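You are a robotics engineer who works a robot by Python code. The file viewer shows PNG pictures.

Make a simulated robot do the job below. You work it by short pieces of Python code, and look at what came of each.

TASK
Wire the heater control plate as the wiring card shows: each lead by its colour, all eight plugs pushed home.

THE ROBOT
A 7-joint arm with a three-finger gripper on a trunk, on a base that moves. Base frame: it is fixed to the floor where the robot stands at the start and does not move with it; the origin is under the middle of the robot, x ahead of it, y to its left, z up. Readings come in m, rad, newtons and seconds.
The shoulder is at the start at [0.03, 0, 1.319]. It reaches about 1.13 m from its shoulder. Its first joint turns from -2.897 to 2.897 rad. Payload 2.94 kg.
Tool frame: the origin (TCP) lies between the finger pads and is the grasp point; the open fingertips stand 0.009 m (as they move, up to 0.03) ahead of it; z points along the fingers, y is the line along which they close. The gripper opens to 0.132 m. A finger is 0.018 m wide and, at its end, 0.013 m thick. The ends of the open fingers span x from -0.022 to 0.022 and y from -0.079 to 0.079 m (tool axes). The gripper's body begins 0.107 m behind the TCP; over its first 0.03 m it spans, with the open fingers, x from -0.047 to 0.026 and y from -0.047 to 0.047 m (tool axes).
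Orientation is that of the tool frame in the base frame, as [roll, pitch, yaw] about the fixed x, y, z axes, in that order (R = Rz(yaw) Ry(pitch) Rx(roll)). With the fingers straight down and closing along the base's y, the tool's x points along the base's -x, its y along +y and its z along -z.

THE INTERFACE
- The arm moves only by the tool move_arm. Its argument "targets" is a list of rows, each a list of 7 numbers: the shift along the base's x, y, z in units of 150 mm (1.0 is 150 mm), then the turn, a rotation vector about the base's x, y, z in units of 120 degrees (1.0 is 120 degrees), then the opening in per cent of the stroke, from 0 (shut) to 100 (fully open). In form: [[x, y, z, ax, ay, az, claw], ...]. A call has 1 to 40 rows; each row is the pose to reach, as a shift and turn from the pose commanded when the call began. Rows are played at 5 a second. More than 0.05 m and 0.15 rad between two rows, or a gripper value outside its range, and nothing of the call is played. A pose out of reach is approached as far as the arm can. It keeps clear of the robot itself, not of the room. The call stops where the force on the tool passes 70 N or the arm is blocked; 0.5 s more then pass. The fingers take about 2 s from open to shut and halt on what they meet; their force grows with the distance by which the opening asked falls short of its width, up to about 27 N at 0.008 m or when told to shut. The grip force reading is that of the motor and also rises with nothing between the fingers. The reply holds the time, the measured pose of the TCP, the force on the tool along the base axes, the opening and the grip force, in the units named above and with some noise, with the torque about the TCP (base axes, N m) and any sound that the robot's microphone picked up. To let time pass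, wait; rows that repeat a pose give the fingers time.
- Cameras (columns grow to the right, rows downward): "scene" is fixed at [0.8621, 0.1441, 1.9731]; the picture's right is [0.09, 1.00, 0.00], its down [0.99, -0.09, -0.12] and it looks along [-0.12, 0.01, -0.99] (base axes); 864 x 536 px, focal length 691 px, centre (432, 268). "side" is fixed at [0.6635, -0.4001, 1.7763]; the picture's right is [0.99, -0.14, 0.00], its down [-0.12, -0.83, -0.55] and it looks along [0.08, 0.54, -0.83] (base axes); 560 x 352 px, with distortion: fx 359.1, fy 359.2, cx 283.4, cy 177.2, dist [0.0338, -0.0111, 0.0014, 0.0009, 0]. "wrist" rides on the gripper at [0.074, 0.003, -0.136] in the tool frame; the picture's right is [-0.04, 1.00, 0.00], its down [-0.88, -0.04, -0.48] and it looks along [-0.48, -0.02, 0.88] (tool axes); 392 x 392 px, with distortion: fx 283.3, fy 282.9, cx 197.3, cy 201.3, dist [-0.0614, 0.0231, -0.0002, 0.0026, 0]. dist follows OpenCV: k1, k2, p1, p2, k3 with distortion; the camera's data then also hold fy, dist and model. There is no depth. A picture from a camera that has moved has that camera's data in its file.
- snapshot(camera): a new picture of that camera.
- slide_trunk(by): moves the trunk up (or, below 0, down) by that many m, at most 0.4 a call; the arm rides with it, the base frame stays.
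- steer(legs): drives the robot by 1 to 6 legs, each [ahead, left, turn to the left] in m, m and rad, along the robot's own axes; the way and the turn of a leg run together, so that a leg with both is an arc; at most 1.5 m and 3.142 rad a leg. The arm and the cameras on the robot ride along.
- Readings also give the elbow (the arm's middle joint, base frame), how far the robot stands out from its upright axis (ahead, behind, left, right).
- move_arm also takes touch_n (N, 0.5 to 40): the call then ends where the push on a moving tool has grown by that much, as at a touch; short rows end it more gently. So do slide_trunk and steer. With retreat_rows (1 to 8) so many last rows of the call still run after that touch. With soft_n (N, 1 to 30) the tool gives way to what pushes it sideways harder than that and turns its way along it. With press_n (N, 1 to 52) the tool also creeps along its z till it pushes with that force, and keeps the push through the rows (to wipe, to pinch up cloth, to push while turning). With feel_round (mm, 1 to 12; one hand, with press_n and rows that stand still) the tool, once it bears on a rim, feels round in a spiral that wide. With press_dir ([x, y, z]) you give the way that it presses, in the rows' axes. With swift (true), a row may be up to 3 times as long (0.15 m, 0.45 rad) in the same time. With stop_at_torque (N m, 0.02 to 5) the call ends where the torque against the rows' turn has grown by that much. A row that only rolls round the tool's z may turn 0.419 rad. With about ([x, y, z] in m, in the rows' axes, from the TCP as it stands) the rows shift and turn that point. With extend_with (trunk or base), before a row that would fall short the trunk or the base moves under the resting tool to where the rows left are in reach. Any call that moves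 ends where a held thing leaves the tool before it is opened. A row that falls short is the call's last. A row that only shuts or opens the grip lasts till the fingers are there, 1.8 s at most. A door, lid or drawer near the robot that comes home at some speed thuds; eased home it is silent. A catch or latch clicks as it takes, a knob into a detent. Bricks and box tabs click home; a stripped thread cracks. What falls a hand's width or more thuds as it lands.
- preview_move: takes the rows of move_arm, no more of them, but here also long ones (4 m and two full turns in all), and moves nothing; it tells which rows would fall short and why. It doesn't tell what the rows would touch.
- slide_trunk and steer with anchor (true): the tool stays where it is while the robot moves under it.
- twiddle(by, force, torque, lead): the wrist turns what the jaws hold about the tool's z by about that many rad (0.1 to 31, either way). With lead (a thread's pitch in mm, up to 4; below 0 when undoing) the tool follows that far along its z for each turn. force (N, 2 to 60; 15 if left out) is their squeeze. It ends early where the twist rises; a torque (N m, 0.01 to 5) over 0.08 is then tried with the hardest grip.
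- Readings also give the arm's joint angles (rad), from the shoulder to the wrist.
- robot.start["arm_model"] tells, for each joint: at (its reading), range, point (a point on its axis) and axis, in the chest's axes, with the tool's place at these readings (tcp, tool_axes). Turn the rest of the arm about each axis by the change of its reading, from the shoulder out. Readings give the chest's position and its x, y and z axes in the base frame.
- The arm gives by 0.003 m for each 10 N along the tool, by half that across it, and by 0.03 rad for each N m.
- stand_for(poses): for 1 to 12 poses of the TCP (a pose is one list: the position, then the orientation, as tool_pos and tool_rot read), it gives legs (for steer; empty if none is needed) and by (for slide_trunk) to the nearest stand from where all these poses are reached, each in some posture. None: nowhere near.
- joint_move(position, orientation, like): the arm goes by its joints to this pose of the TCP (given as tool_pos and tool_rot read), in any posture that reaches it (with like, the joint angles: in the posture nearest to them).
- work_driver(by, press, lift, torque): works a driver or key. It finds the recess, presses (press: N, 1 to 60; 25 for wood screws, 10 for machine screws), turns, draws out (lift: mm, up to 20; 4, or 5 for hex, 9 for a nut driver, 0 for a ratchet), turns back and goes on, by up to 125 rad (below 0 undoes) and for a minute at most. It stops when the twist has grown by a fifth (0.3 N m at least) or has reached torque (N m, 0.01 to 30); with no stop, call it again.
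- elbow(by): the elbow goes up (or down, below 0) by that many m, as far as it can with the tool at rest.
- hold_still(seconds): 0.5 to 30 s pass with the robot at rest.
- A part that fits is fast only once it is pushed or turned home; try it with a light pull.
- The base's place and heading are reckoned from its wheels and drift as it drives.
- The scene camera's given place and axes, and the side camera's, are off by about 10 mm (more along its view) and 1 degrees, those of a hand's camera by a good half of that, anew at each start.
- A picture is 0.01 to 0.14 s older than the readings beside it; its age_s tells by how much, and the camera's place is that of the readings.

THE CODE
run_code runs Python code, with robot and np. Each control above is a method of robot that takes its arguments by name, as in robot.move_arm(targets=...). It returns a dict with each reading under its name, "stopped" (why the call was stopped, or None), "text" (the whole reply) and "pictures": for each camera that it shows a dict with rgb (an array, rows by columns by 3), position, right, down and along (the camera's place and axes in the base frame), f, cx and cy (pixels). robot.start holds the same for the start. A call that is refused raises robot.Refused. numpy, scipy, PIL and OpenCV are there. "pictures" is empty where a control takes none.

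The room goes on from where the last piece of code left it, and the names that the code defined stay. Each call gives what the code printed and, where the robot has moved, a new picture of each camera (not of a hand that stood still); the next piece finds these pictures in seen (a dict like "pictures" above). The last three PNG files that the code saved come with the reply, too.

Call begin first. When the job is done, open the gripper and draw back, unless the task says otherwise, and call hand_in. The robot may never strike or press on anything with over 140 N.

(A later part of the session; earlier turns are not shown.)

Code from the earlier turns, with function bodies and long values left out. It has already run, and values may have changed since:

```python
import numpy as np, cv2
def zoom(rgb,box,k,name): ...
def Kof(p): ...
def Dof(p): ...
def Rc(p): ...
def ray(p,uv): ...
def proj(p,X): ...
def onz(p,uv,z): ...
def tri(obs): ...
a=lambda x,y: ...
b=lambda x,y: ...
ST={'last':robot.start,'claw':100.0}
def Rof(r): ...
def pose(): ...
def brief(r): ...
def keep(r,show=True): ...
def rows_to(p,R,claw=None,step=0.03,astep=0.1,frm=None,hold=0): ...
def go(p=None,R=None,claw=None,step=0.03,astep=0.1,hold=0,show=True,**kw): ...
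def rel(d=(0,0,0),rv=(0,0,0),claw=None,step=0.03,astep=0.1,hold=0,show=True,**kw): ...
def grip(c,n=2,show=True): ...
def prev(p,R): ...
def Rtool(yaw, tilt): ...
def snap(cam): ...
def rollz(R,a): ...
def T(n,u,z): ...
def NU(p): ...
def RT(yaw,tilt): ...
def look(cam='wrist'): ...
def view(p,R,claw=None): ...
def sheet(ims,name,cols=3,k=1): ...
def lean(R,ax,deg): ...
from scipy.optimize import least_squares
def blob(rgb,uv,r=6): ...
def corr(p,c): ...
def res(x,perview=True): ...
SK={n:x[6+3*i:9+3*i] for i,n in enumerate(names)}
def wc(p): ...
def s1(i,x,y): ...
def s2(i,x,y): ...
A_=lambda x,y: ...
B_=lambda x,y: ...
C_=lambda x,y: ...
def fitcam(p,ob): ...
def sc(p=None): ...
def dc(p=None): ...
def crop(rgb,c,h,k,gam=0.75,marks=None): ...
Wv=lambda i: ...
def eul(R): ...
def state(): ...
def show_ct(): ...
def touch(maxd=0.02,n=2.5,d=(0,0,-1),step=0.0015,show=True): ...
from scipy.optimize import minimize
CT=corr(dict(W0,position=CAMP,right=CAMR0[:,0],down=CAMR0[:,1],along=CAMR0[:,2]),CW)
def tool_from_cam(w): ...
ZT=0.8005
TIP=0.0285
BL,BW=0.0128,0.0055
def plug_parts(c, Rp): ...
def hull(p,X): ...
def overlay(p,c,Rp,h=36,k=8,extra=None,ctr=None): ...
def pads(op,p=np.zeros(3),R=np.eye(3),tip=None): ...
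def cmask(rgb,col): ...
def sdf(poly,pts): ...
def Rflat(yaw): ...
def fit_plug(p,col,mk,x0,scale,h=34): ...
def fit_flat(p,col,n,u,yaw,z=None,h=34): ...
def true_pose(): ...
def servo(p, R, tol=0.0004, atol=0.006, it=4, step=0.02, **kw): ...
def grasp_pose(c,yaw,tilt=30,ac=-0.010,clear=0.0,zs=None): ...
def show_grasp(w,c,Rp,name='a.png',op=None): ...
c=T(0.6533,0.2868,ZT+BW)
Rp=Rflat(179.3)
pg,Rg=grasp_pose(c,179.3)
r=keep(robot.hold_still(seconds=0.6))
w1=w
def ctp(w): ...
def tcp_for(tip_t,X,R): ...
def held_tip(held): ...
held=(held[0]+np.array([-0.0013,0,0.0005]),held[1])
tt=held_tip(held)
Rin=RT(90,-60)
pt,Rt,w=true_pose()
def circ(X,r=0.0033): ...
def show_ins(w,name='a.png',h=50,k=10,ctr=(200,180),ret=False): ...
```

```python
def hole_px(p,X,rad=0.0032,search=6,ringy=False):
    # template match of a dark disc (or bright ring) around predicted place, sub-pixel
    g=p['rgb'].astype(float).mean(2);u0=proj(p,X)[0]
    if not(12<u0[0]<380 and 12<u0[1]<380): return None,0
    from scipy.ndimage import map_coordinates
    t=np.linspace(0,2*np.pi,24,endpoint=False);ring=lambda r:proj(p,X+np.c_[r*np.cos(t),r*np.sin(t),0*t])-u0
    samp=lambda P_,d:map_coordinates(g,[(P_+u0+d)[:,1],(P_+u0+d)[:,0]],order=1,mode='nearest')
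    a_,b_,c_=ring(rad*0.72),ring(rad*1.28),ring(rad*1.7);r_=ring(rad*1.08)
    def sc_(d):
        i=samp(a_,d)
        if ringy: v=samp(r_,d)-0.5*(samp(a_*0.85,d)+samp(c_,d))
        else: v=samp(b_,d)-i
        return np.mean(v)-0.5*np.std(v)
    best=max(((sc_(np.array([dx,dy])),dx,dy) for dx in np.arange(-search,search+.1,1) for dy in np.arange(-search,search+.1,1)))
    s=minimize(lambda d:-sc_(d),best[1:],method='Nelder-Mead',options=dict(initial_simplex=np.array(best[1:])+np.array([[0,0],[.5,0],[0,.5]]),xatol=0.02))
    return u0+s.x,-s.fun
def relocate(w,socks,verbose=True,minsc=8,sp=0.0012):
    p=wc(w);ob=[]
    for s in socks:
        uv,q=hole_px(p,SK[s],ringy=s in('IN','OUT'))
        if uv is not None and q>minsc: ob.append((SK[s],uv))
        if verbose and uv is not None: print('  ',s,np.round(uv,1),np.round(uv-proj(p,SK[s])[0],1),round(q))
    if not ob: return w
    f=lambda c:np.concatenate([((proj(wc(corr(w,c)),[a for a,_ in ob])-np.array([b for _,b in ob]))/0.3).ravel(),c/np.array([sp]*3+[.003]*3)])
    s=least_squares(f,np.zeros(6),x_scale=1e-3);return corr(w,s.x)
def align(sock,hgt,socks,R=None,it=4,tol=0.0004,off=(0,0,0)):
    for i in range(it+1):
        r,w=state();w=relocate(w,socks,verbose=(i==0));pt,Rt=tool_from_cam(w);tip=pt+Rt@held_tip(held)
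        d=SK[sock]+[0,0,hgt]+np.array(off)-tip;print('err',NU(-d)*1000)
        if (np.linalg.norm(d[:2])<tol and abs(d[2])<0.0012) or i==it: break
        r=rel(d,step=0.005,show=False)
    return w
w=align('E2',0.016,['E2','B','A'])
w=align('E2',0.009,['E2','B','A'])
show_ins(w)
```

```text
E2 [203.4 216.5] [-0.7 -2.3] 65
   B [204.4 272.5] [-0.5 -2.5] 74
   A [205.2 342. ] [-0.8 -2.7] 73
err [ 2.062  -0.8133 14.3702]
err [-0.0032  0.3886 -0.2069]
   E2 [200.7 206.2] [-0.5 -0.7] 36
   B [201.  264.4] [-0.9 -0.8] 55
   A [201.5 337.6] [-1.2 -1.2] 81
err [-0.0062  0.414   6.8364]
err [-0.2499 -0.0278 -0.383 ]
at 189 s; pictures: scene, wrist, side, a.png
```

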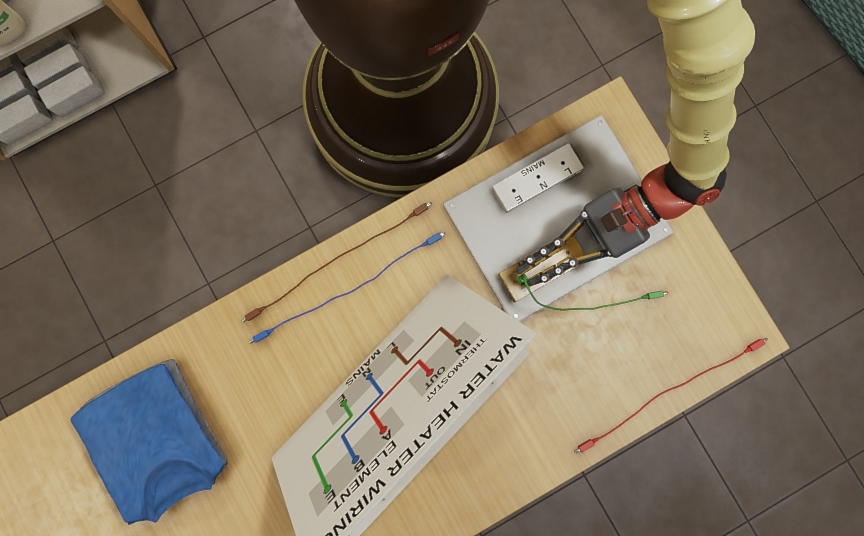

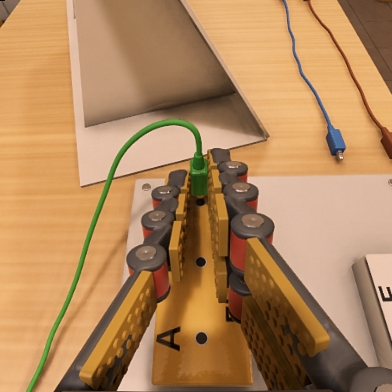

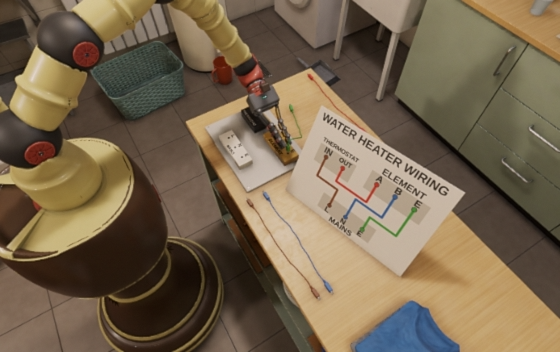

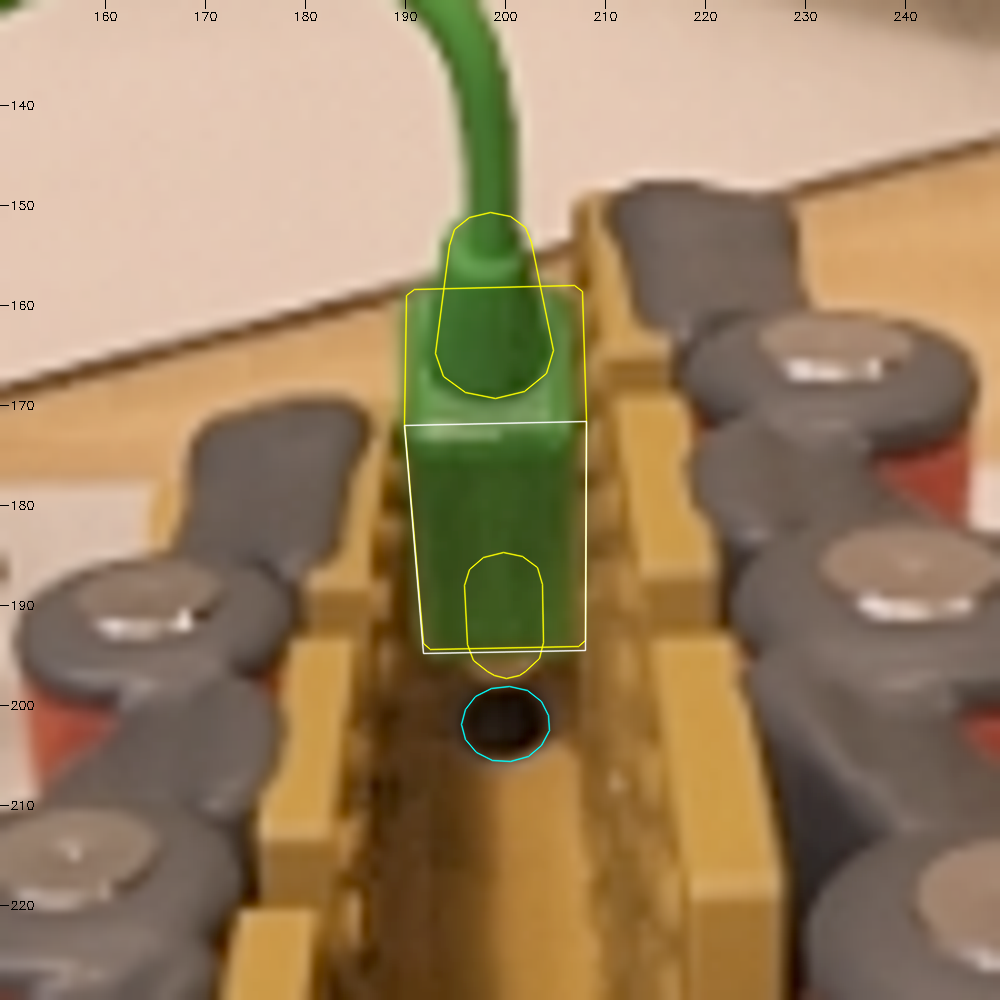

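```python
held=(held[0]+np.array([0,-0.0005,0]),held[1])
w=align('E2',0.008,['E2','B','A'],tol=0.0003)
def depth(sock,socks):
    r,w=state();w=relocate(w,socks,verbose=False);pt,Rt=tool_from_cam(w);d=NU(pt+Rt@held_tip(held)-SK[sock])*1000
    low=min((pt+Rt@np.array([x_,0,TIP-0.0008]))[2] for x_ in(-.022,.022))-SK[sock][2]
    print('tip rel socket mm',d.round(1),'finger clear',round(low*1000,1),'F',NU(np.array(r['mean force'])).round(1),'open',r['opening'],r['grasp_force']);return w
touch(0.013,n=3.0,step=0.0007)
w=depth('E2',['B','A']);show_ins(w)
```

```text
E2 [200.  201.6] [-0.4  0.8] 33
   B [200.4 261.6] [-0.4  1.9] 64
   A [200.9 337.3] [-0.6  2.9] 94
err [ 0.2095 -0.039   0.592 ]
touch [ 0.8217 -0.0064  0.8739] [1.81, -0.84, -0.72] [-0.03, -0.04, 0.03]
tip rel socket mm [ 0.3 -0.  -0.5] finger clear 4.7 F [ 1.7 -1.4 -0.6] open 0.0112 15.5
at 195 s; pictures: scene, wrist, side, a.png
```

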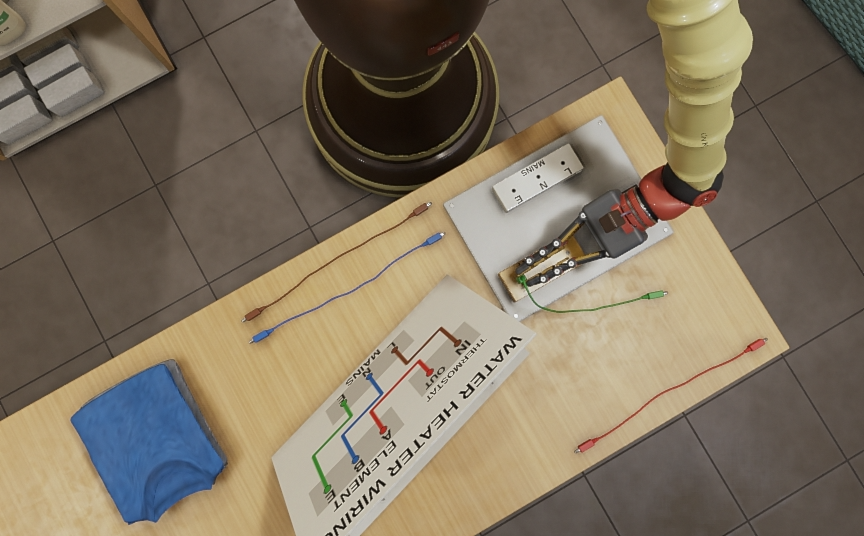

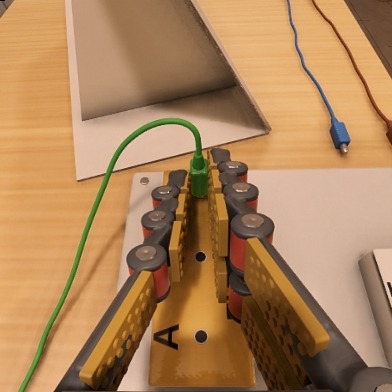

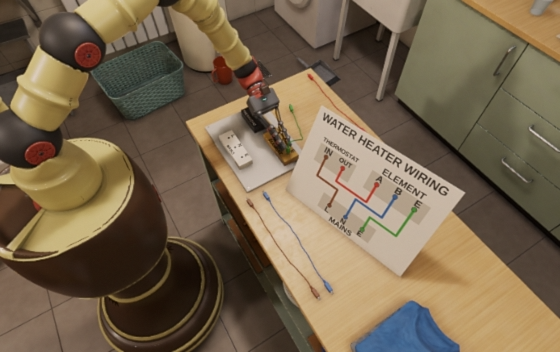

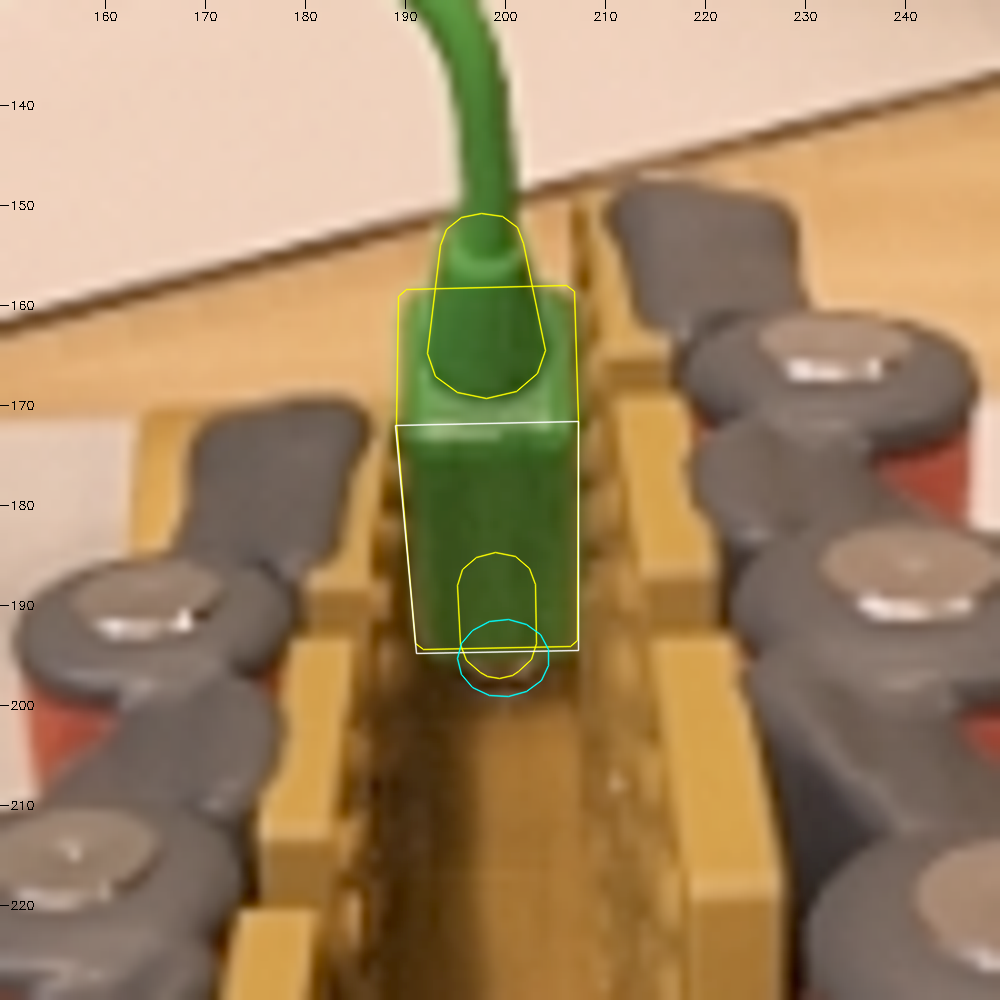

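```python
def force(t=0.6):
    r=keep(robot.hold_still(seconds=t),False);return np.array(r['mean force'])
def push_steps(sock,socks,nmax=6,fmax=7,dz=0.001,k=0.00018):
    F=force()
    for i in range(nmax):
        d=np.array([F[0]*k,F[1]*k,-dz]);r=rel(d,show=False)
        if r['stopped']: print(r['stopped'])
        for l in r['text'].split('\n'):
            if any(w_ in l.lower() for w_ in ('sound','click','heard')): print('   >>',l)
        print(NU(ST['last']['tool_pos']),end=' ');w=depth(sock,socks);F=np.array(ST['last']['mean force'])
        if F[2]>fmax: break
    return w
w=push_steps('E2',['B','A'],4);show_ins(w)
```

```text
[ 0.8218 -0.0063  0.8739] tip rel socket mm [ 0.4  0.1 -0.1] finger clear 5.2 F [-0.8 -0.6  2.6] open 0.0112 15.9
[ 0.822  -0.0063  0.8732] tip rel socket mm [ 0.4  0.1 -0.9] finger clear 4.3 F [-0.9  0.8  3.7] open 0.0112 15.6
[ 0.8218 -0.0052  0.8725] tip rel socket mm [ 0.4 -0.  -2. ] finger clear 3.1 F [0.  0.3 5.2] open 0.0112 15.2
[ 0.8224 -0.0066  0.8724] tip rel socket mm [ 0.5 -0.  -3. ] finger clear 2.2 F [-1.   0.8  6.2] open 0.0112 15.5
at 199 s; pictures: scene, wrist, side, a.png
```

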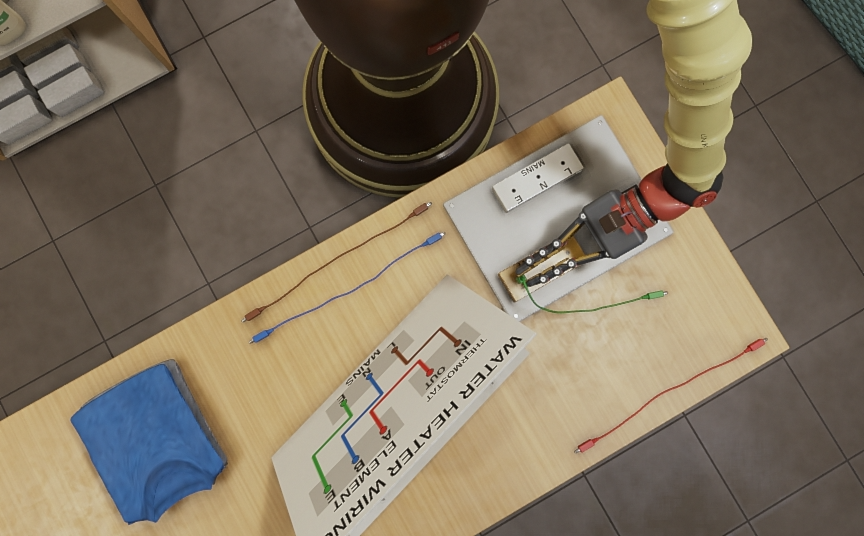

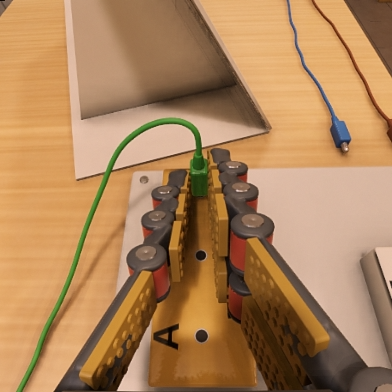

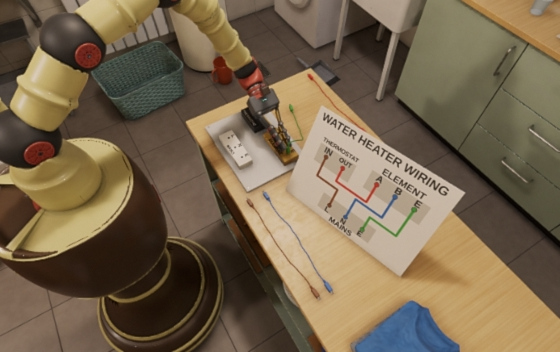

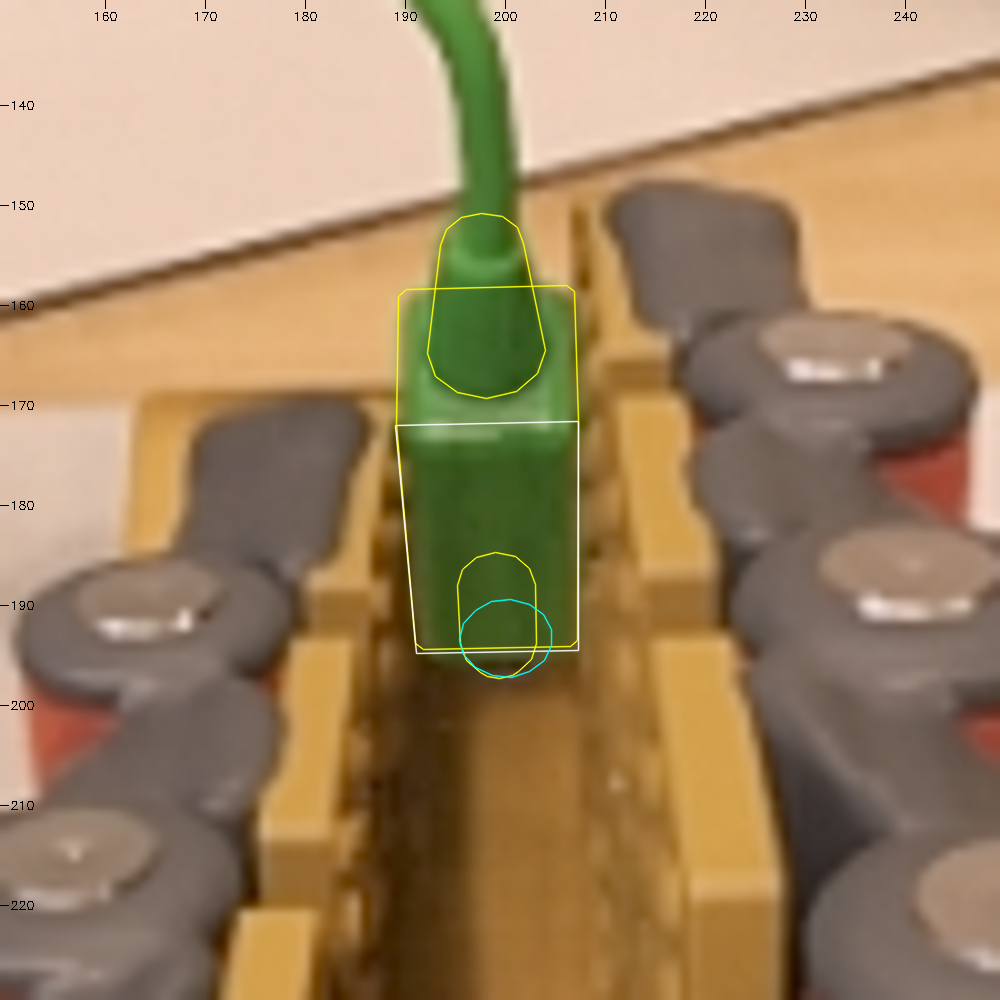

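```python
w=push_steps('E2',['B','A'],3,fmax=11);show_ins(w);print(ST['last']['wrist_torque'])
```

```text
[ 0.8225 -0.0066  0.8723] tip rel socket mm [ 0.6  0.  -3.2] finger clear 2.0 F [ 0.1 -0.4  7.5] open 0.0112 15.3
[ 0.823  -0.0061  0.8727] tip rel socket mm [ 0.5  0.  -3.8] finger clear 1.3 F [ 0.2 -0.2  9.1] open 0.0112 15.4
[ 0.823  -0.006   0.8724] tip rel socket mm [ 0.5  0.1 -4. ] finger clear 1.1 F [-0.  -0.7 10.5] open 0.0112 15.9
[-0.27, -0.15, -0.05]
at 203 s; pictures: scene, wrist, side, a.png
```

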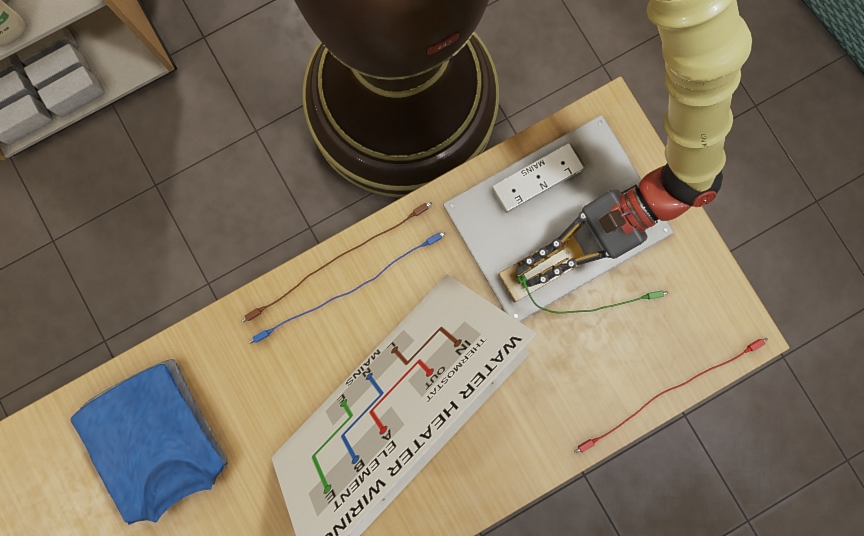

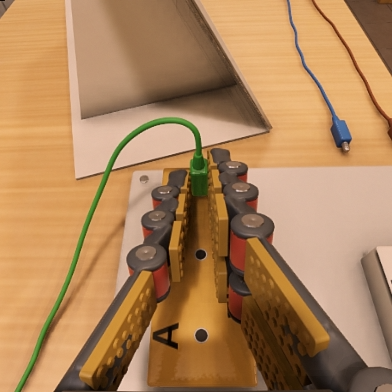

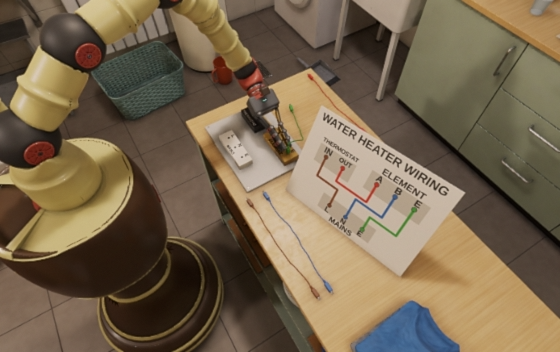

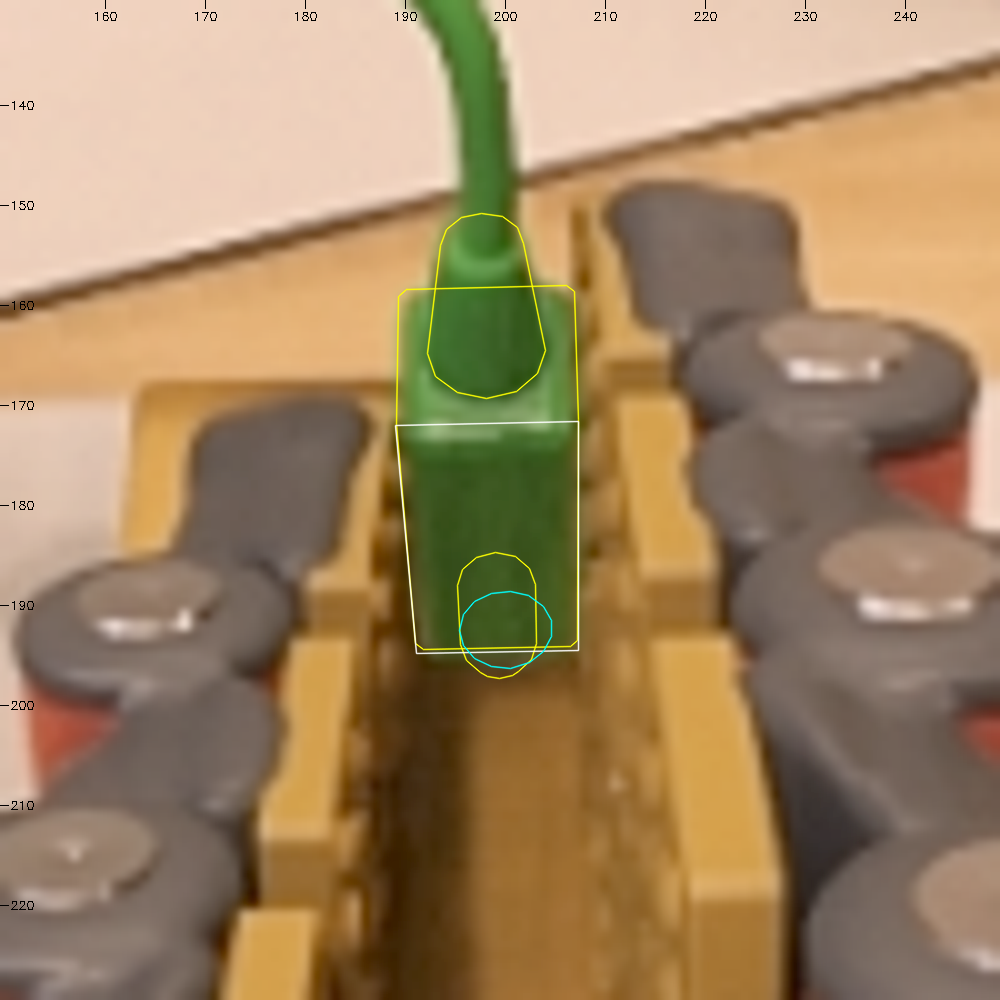

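```python
for i in range(5):
    F=np.array(ST['last']['mean force']);rel((F[0]*0.00018,F[1]*0.00018,0.0015),show=False);w=depth('E2',['B','A'])
    if ST['last']['mean force'][2]<-1.0: break
show_ins(w)
```

```text
tip rel socket mm [ 0.5  0.1 -4. ] finger clear 1.1 F [ 0.2 -0.3  8.5] open 0.0112 15.8
tip rel socket mm [ 0.4  0.1 -4. ] finger clear 1.2 F [ 0.6 -0.2  2.7] open 0.0112 15.7
tip rel socket mm [ 0.4  0.1 -4. ] finger clear 1.3 F [ 2.3  0.4 -0.8] open 0.0112 15.4
tip rel socket mm [ 0.3 -0.2 -2.4] finger clear 2.9 F [-0.8  1.4 -2.2] open 0.0112 15.7
at 206 s; pictures: scene, wrist, side, a.png
```

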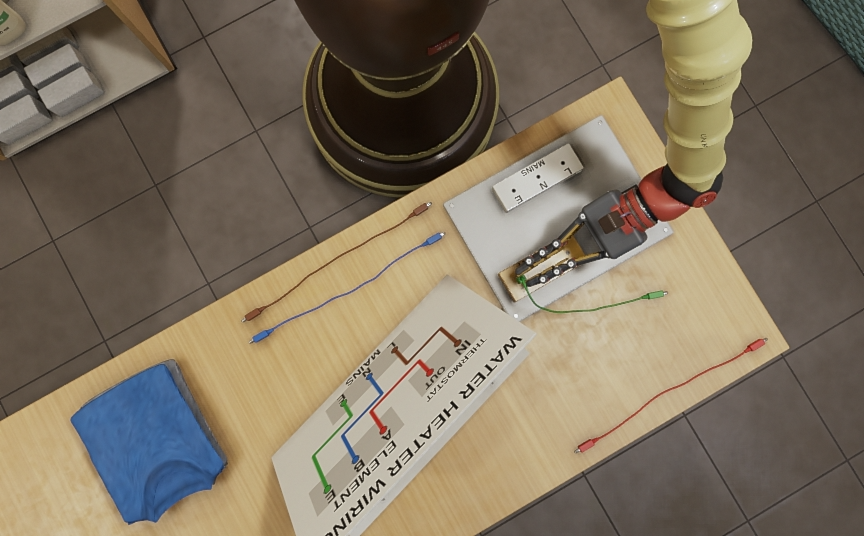

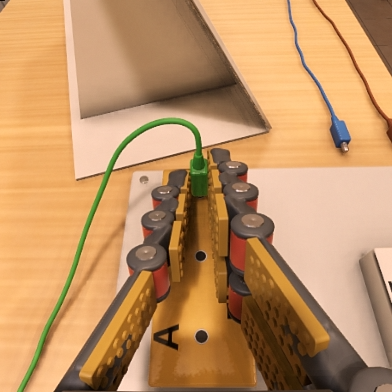

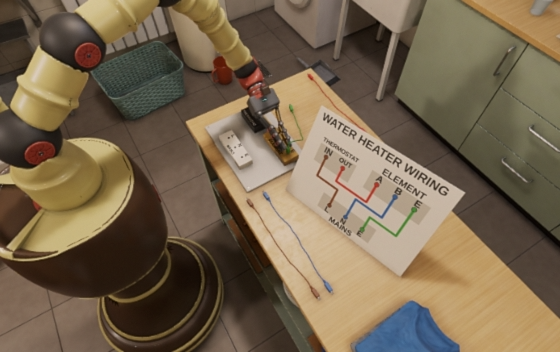

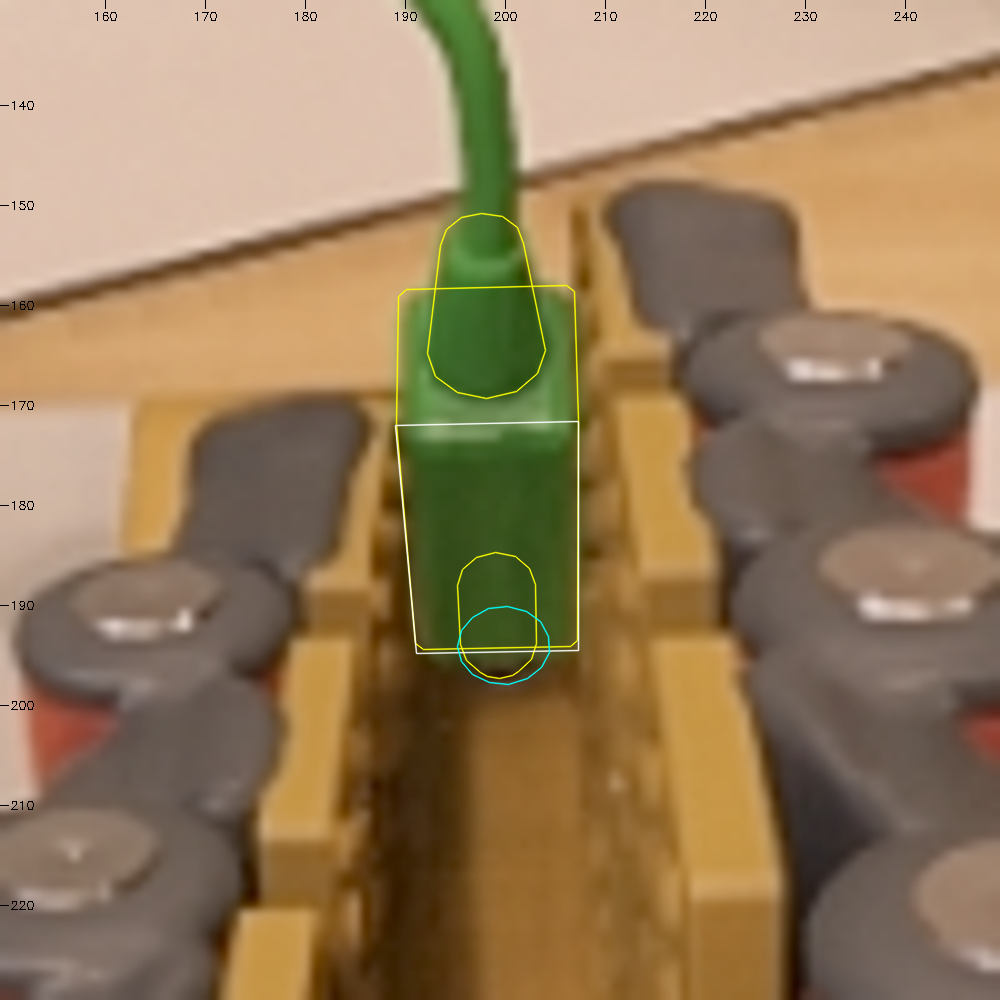

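```python
def unload(tol=0.8,nmax=8,show=True):
    for i in range(nmax):
        F=force()
        if np.abs(F).max()<tol or (abs(F[2])<tol*1.5 and np.linalg.norm(F[:2])<2): break
        rel((F[0]*0.00018,F[1]*0.00018,np.clip(F[2]*0.00035,-0.003,0.003)),show=False)
    if show: print('unloaded',F)
w=push_steps('E2',['B','A'],9,fmax=11.5,dz=0.0013)
unload()
w0_=depth('E2',['B','A'])
grip(14,3)
w=depth('E2',['B','A'])
sheet([show_ins(w0_,k=8,ret=True),show_ins(w,k=8,ret=True)],'a.png',2)
```

```text
[ 0.8222 -0.0052  0.8726] tip rel socket mm [ 0.3 -0.1 -2.4] finger clear 2.8 F [ 0.1 -0.8  2. ] open 0.0112 15.6
[ 0.8221 -0.005   0.8725] tip rel socket mm [ 0.3 -0.1 -2.3] finger clear 2.9 F [-0.4  0.7  5. ] open 0.0112 15.7
[ 0.8224 -0.0061  0.872 ] tip rel socket mm [ 0.4 -0.  -2.4] finger clear 2.8 F [ 0.6 -0.2  6.6] open 0.0112 15.4
[ 0.8234 -0.0063  0.8707] tip rel socket mm [ 0.5 -0.  -3.3] finger clear 1.8 F [-0.8  0.7  8.8] open 0.0112 16.6
[ 0.8235 -0.0061  0.8703] tip rel socket mm [ 0.6 -0.  -3.6] finger clear 1.5 F [ 0.1 -0.6 11.2] open 0.0112 15.8
[ 0.8235 -0.0061  0.8702] tip rel socket mm [ 0.6 -0.1 -3.9] finger clear 1.1 F [-2.2 -0.5 14.2] open 0.0112 16.0
unloaded [ 0.42  0.05 -0.75]
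tip rel socket mm [ 0.6  0.  -3.9] finger clear 1.4 F [-1.   0.2 -1.7] open 0.0112 15.8
t 217.8 pos [0.7549, 0.329, 0.8708] rot [3.133, -1.052, -1.142] F [-0.5, 0.0, 0.8] T [0.02, -0.03, -0.02] open 0.0185 g 0.0 q [-0.269, 0.934, 0.276, 1.51, -1.115, 1.203, -0.436]  
tip rel socket mm [ 0.2 -0.1 -3.5] finger clear 1.7 F [0.1 0.2 0.3] open 0.0185 0.0
at 218 s; pictures: scene, wrist, side, a.png
```

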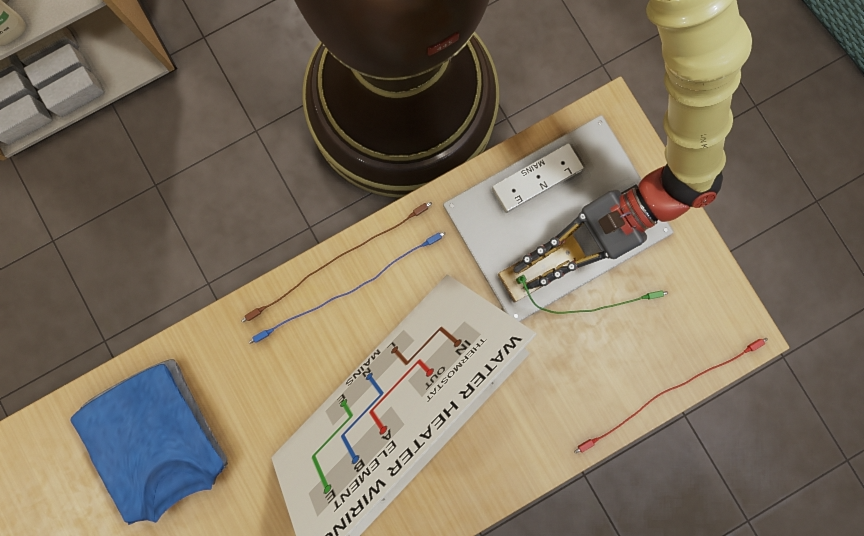

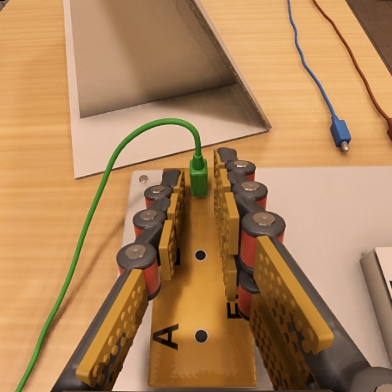

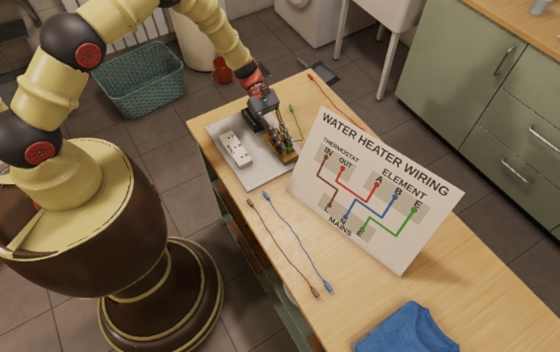

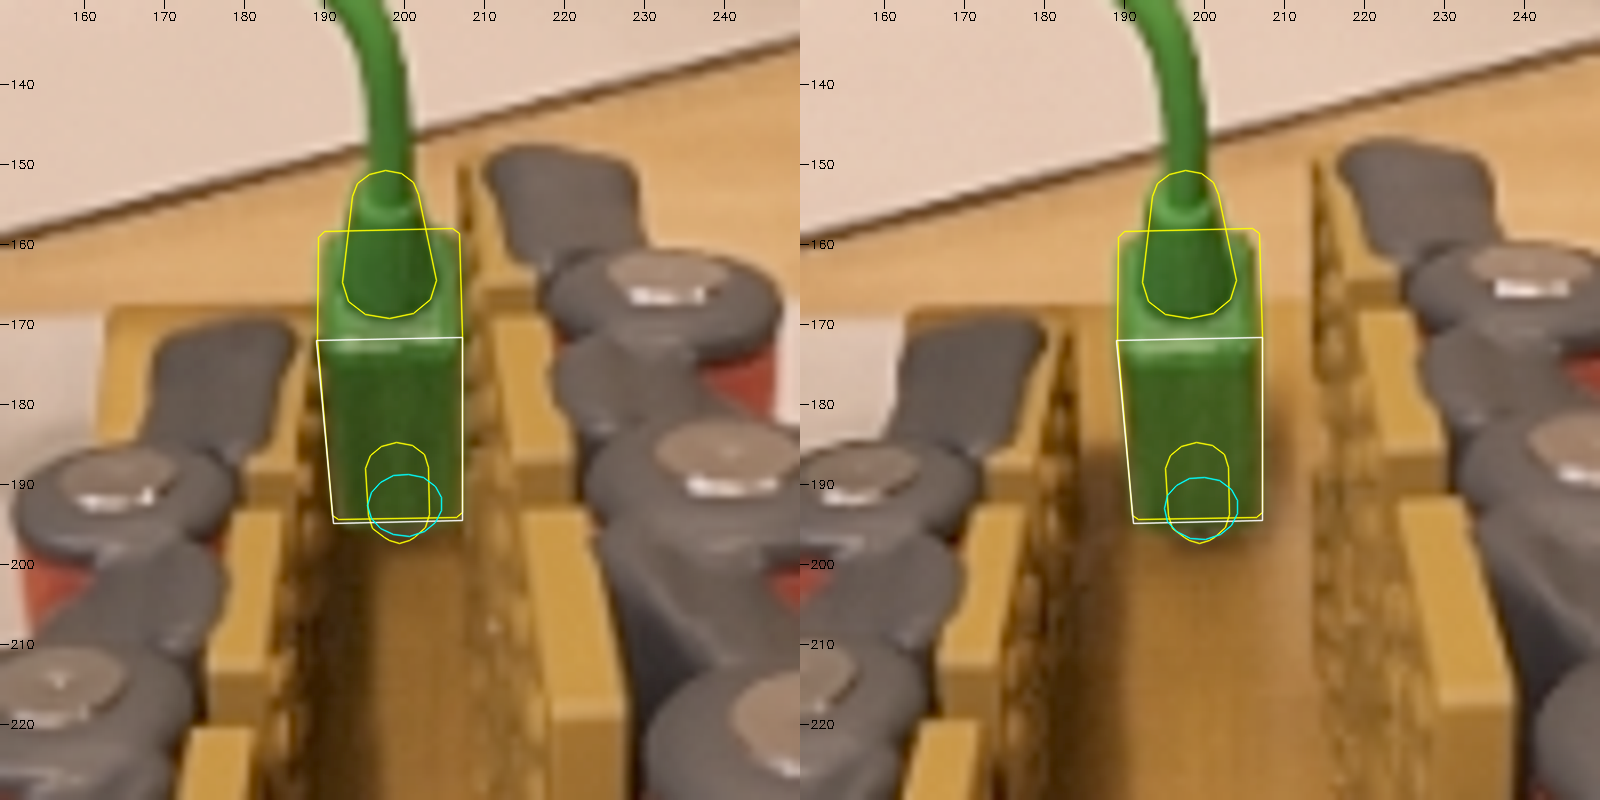

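```python
HELD2=np.array([-0.013,-0.0005,0.0255])
def regrip(sock,socks,dep=0.004):
    global held
    # the plug stands upright in its socket, dep deep; bring the hand to the pushing grip
    cw=SK[sock]+np.array([0,0,BL+0.0098-dep])
    for i in range(3):
        r,w=state();w=relocate(w,socks,verbose=False);pt,Rt=tool_from_cam(w);d=cw-(pt+Rt@HELD2)
        print('  regrip err',NU(-d*1000).round(1))
        if np.linalg.norm(d)<0.0009 or i==2: break
        rel(d,step=0.004,show=False)
    Rp=np.c_[[0,0,-1],Rt[:,1],np.cross([0,0,-1],Rt[:,1])]
    held=(Rt.T@(cw-pt),Rt.T@Rp);return w
w0_=regrip('E2',['B','A'])
grip(0,3)
w=depth('E2',['B','A'])
sheet([show_ins(w0_,k=8,ret=True),show_ins(w,k=8,ret=True)],'a.png',2)
```

```text
regrip err [ 0.2 13.5 -8. ]
  regrip err [ 0.2 -0.2 -0.3]
t 221.8 pos [0.7579, 0.3162, 0.8787] rot [3.14, -1.048, -1.148] F [0.4, -0.3, 0.2] T [-0.02, -0.02, 0.03] open 0.0113 g 26.8 q [-0.246, 0.906, 0.281, 1.534, -1.134, 1.187, -0.436]  
tip rel socket mm [-0.7 -0.2 -3.1] finger clear 10.2 F [ 0.5 -0.6  0.7] open 0.0113 26.4
at 222 s; pictures: scene, wrist, side, a.png
```

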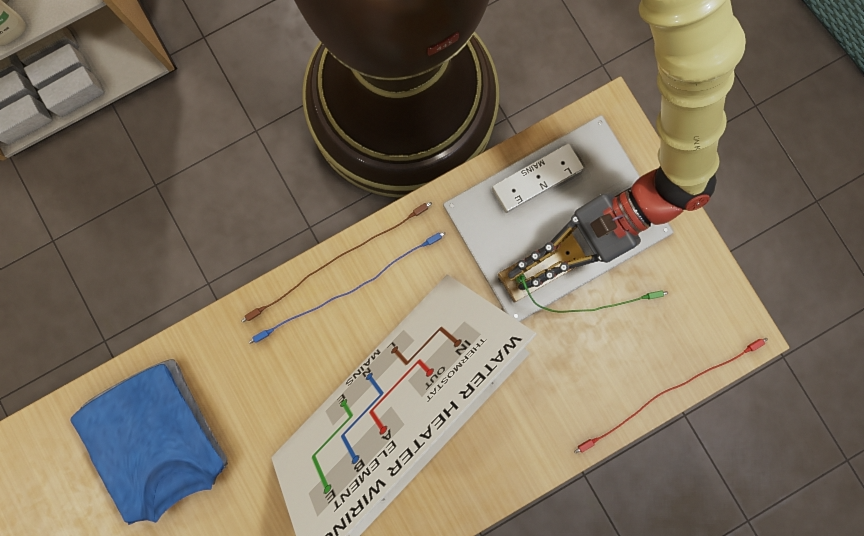

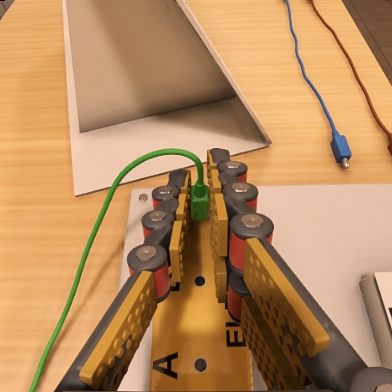

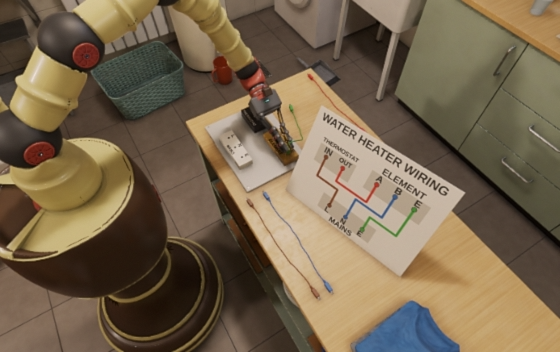

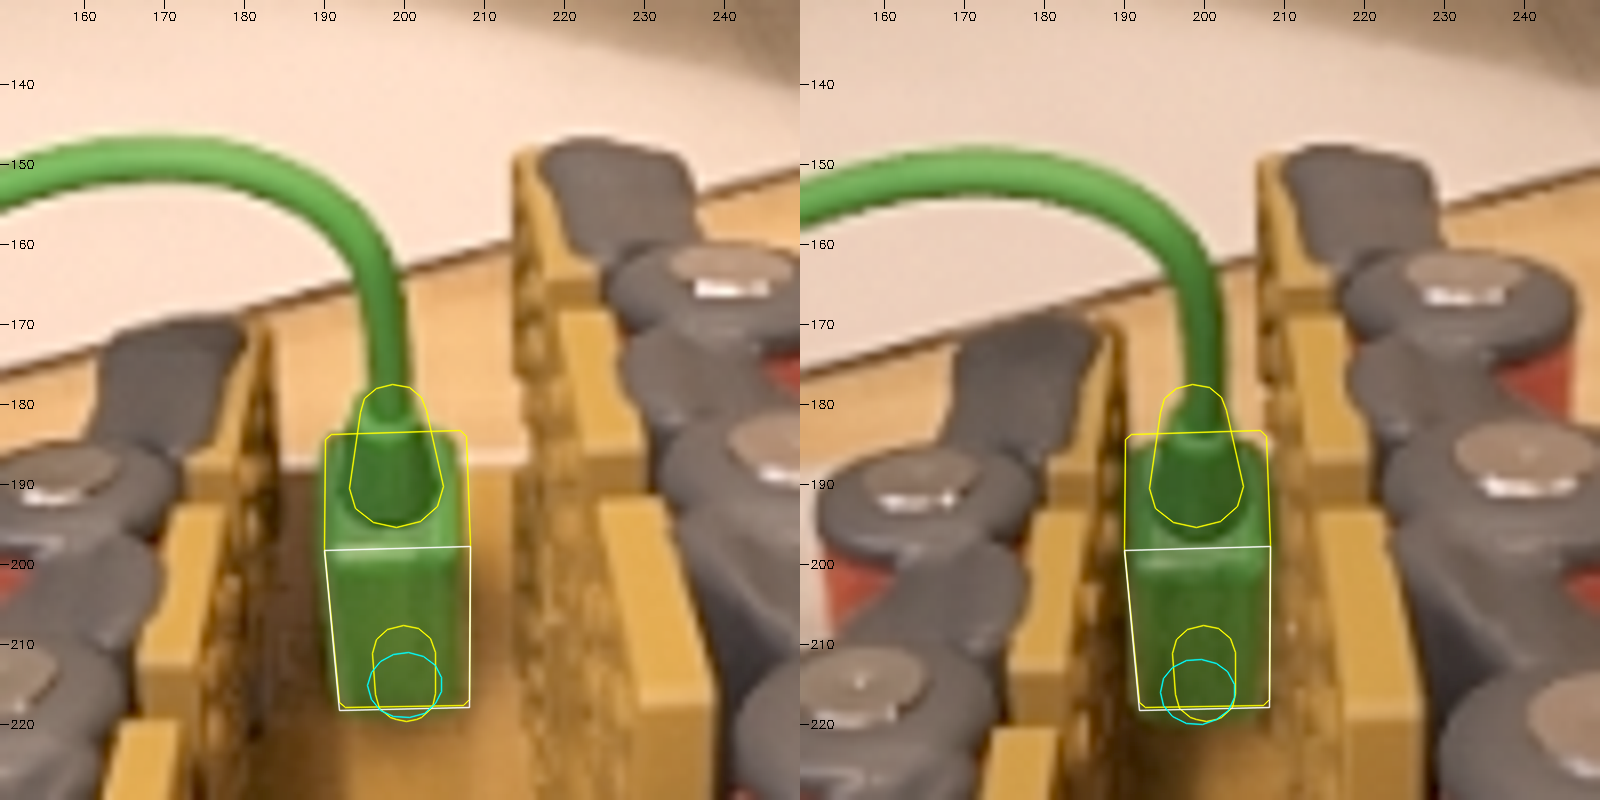

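```python
w=push_steps('E2',['B','A'],16,fmax=26,dz=0.0018);show_ins(w,ctr=(200,195));print(ST['last']['text'])
```

```text
[ 0.821  -0.0193  0.8786] tip rel socket mm [-0.5 -0.8 -4.6] finger clear 8.8 F [-1.  -0.4  5.3] open 0.0113 27.1
[ 0.8212 -0.0191  0.8785] tip rel socket mm [-0.5 -0.1 -2.9] finger clear 10.4 F [-2.6 -0.8 10.4] open 0.0113 27.2
   >> heard: snap
[ 0.8221 -0.019   0.8753] tip rel socket mm [-0.3 -0.8 -8. ] finger clear 5.4 F [-2.4  0.2  7.2] open 0.0113 27.2
[ 0.8226 -0.0215  0.8763] tip rel socket mm [-0.4 -0.3 -7.4] finger clear 5.9 F [-0.1 -0.4  8.9] open 0.0113 26.7
[ 0.8226 -0.0215  0.8763] tip rel socket mm [-0.3 -0.3 -7.7] finger clear 5.6 F [-1.2 -1.1 12. ] open 0.0113 26.6
[ 0.8226 -0.0213  0.8762] tip rel socket mm [-0.  -0.1 -7.4] finger clear 6.0 F [-2.6 -1.2 17.4] open 0.0113 26.7
[ 0.8229 -0.0213  0.876 ] tip rel socket mm [ 0.1 -0.2 -7.6] finger clear 5.7 F [-2.5 -0.6 22.4] open 0.0107 27.1
[ 0.8229 -0.0212  0.876 ] tip rel socket mm [ 0.2 -0.3 -7.9] finger clear 5.5 F [-1.3 -1.8 25. ] open 0.0107 26.9
[ 0.8228 -0.0212  0.8758] tip rel socket mm [ 0.2 -0.6 -8.2] finger clear 5.1 F [-1.1 -2.8 30.3] open 0.0107 27.8
time_s: 231.1
tool_pos: [0.7582, 0.3156, 0.8758]
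tool_rot: [-3.137, -1.067, -1.155]
ft_force: [-0.1, -3.1, 31.4]
mean force: [0.12, -3.05, 30.33]
wrist_torque: [-0.48, -0.04, 0.0]
opening: 0.0107
grasp_force: 27.8
joint angles: [-0.25, 0.935, 0.281, 1.506, -1.138, 1.206, -0.431]
elbow: [0.4998, 0.399, 1.3665]
trunk travel left (down, up): [-0.259, 0.281]
robot x, y, heading: [0.1526, 0.1353, 0.42]
stands out: [0.68, 0.288, 0.278, 0.27]
chest position: [0.1576, 0.1405, 1.1951]
chest axes: [[0.9132, 0.4074, -0.0023], [-0.4074, 0.9132, -0.0021], [0.0013, 0.0028, 1.0]]
at 231 s; pictures: scene, wrist, side, a.png
```

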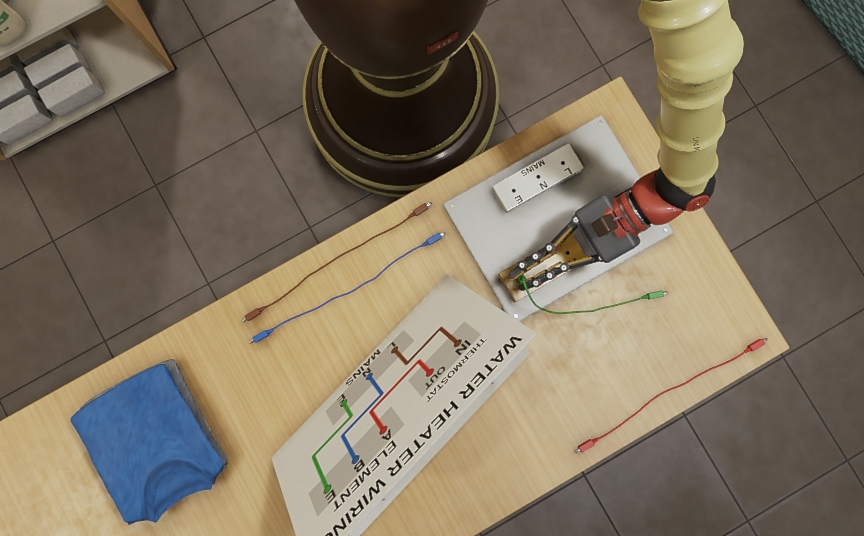

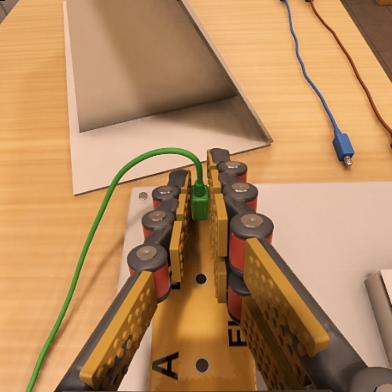

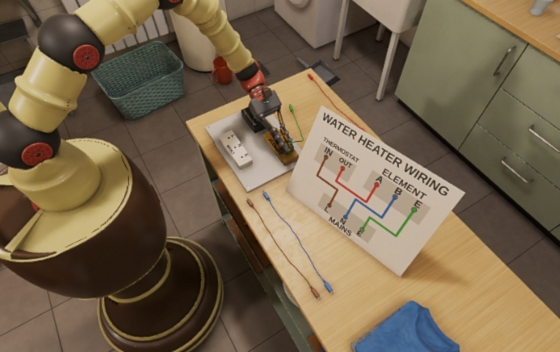

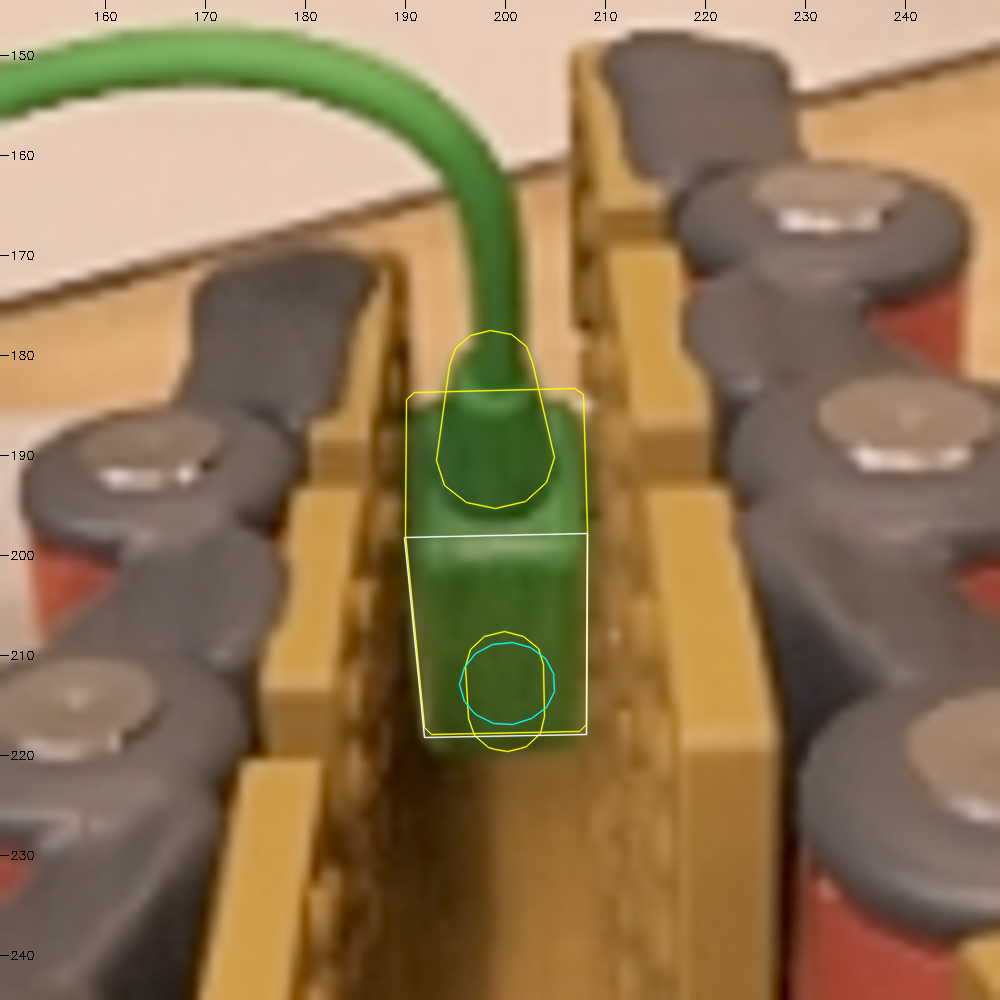

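```python
def pulltest(sock,socks,fp=3.5):
    for i in range(6):
        F=np.array(ST['last']['mean force']);r=rel((F[0]*0.00018,F[1]*0.00018,0.001),show=False)
        if 'heard' in r['text']: print([l for l in r['text'].split('\n') if 'heard' in l])
        F=force()
        if F[2]<-fp: break
    depth(sock,socks)
unload(nmax=12);depth('E2',['B','A'])
pulltest('E2',['B','A'])
unload()
grip(20,3)
pt,Rt=pose();rel(-Rt[:,2]*0.04,step=0.01,show=False)
r,w=state();w=relocate(w,['B','A']);pt,Rt=tool_from_cam(w)
def seated(sock,yaw=90):
    y=Rflat(yaw)[:,1];return SK[sock]+[0,0,BL],np.c_[[0,0,-1],y,np.cross([0,0,-1],y)]
sheet([overlay(wc(w),*seated('E2'),30,14),overlay(wc(w),seated('E2')[0],None,30,14)],'a.png',2)
```

```text
unloaded [-1.27  0.95  0.05]
tip rel socket mm [-0.1 -0.8 -8.6] finger clear 4.8 F [-1.7  1.  -0.3] open 0.0107 27.2
tip rel socket mm [-0.1 -0.6 -1.7] finger clear 11.7 F [-2.4 -0.2 -0.2] open 0.0107 27.0
unloaded [-0.08 -1.22  0.3 ]
t 251.5 pos [0.7582, 0.3165, 0.8818] rot [3.14, -1.05, -1.144] F [-0.1, -0.2, 0.1] T [-0.02, -0.01, -0.01] open 0.026 g 0.0 q [-0.246, 0.902, 0.284, 1.531, -1.136, 1.192, -0.438]  
   B [200.4 242.9] [-0.2 -0.8] 128
   A [201.  306.7] [-0.  -0.4] 133
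at 253 s; pictures: scene, wrist, side, a.png
```

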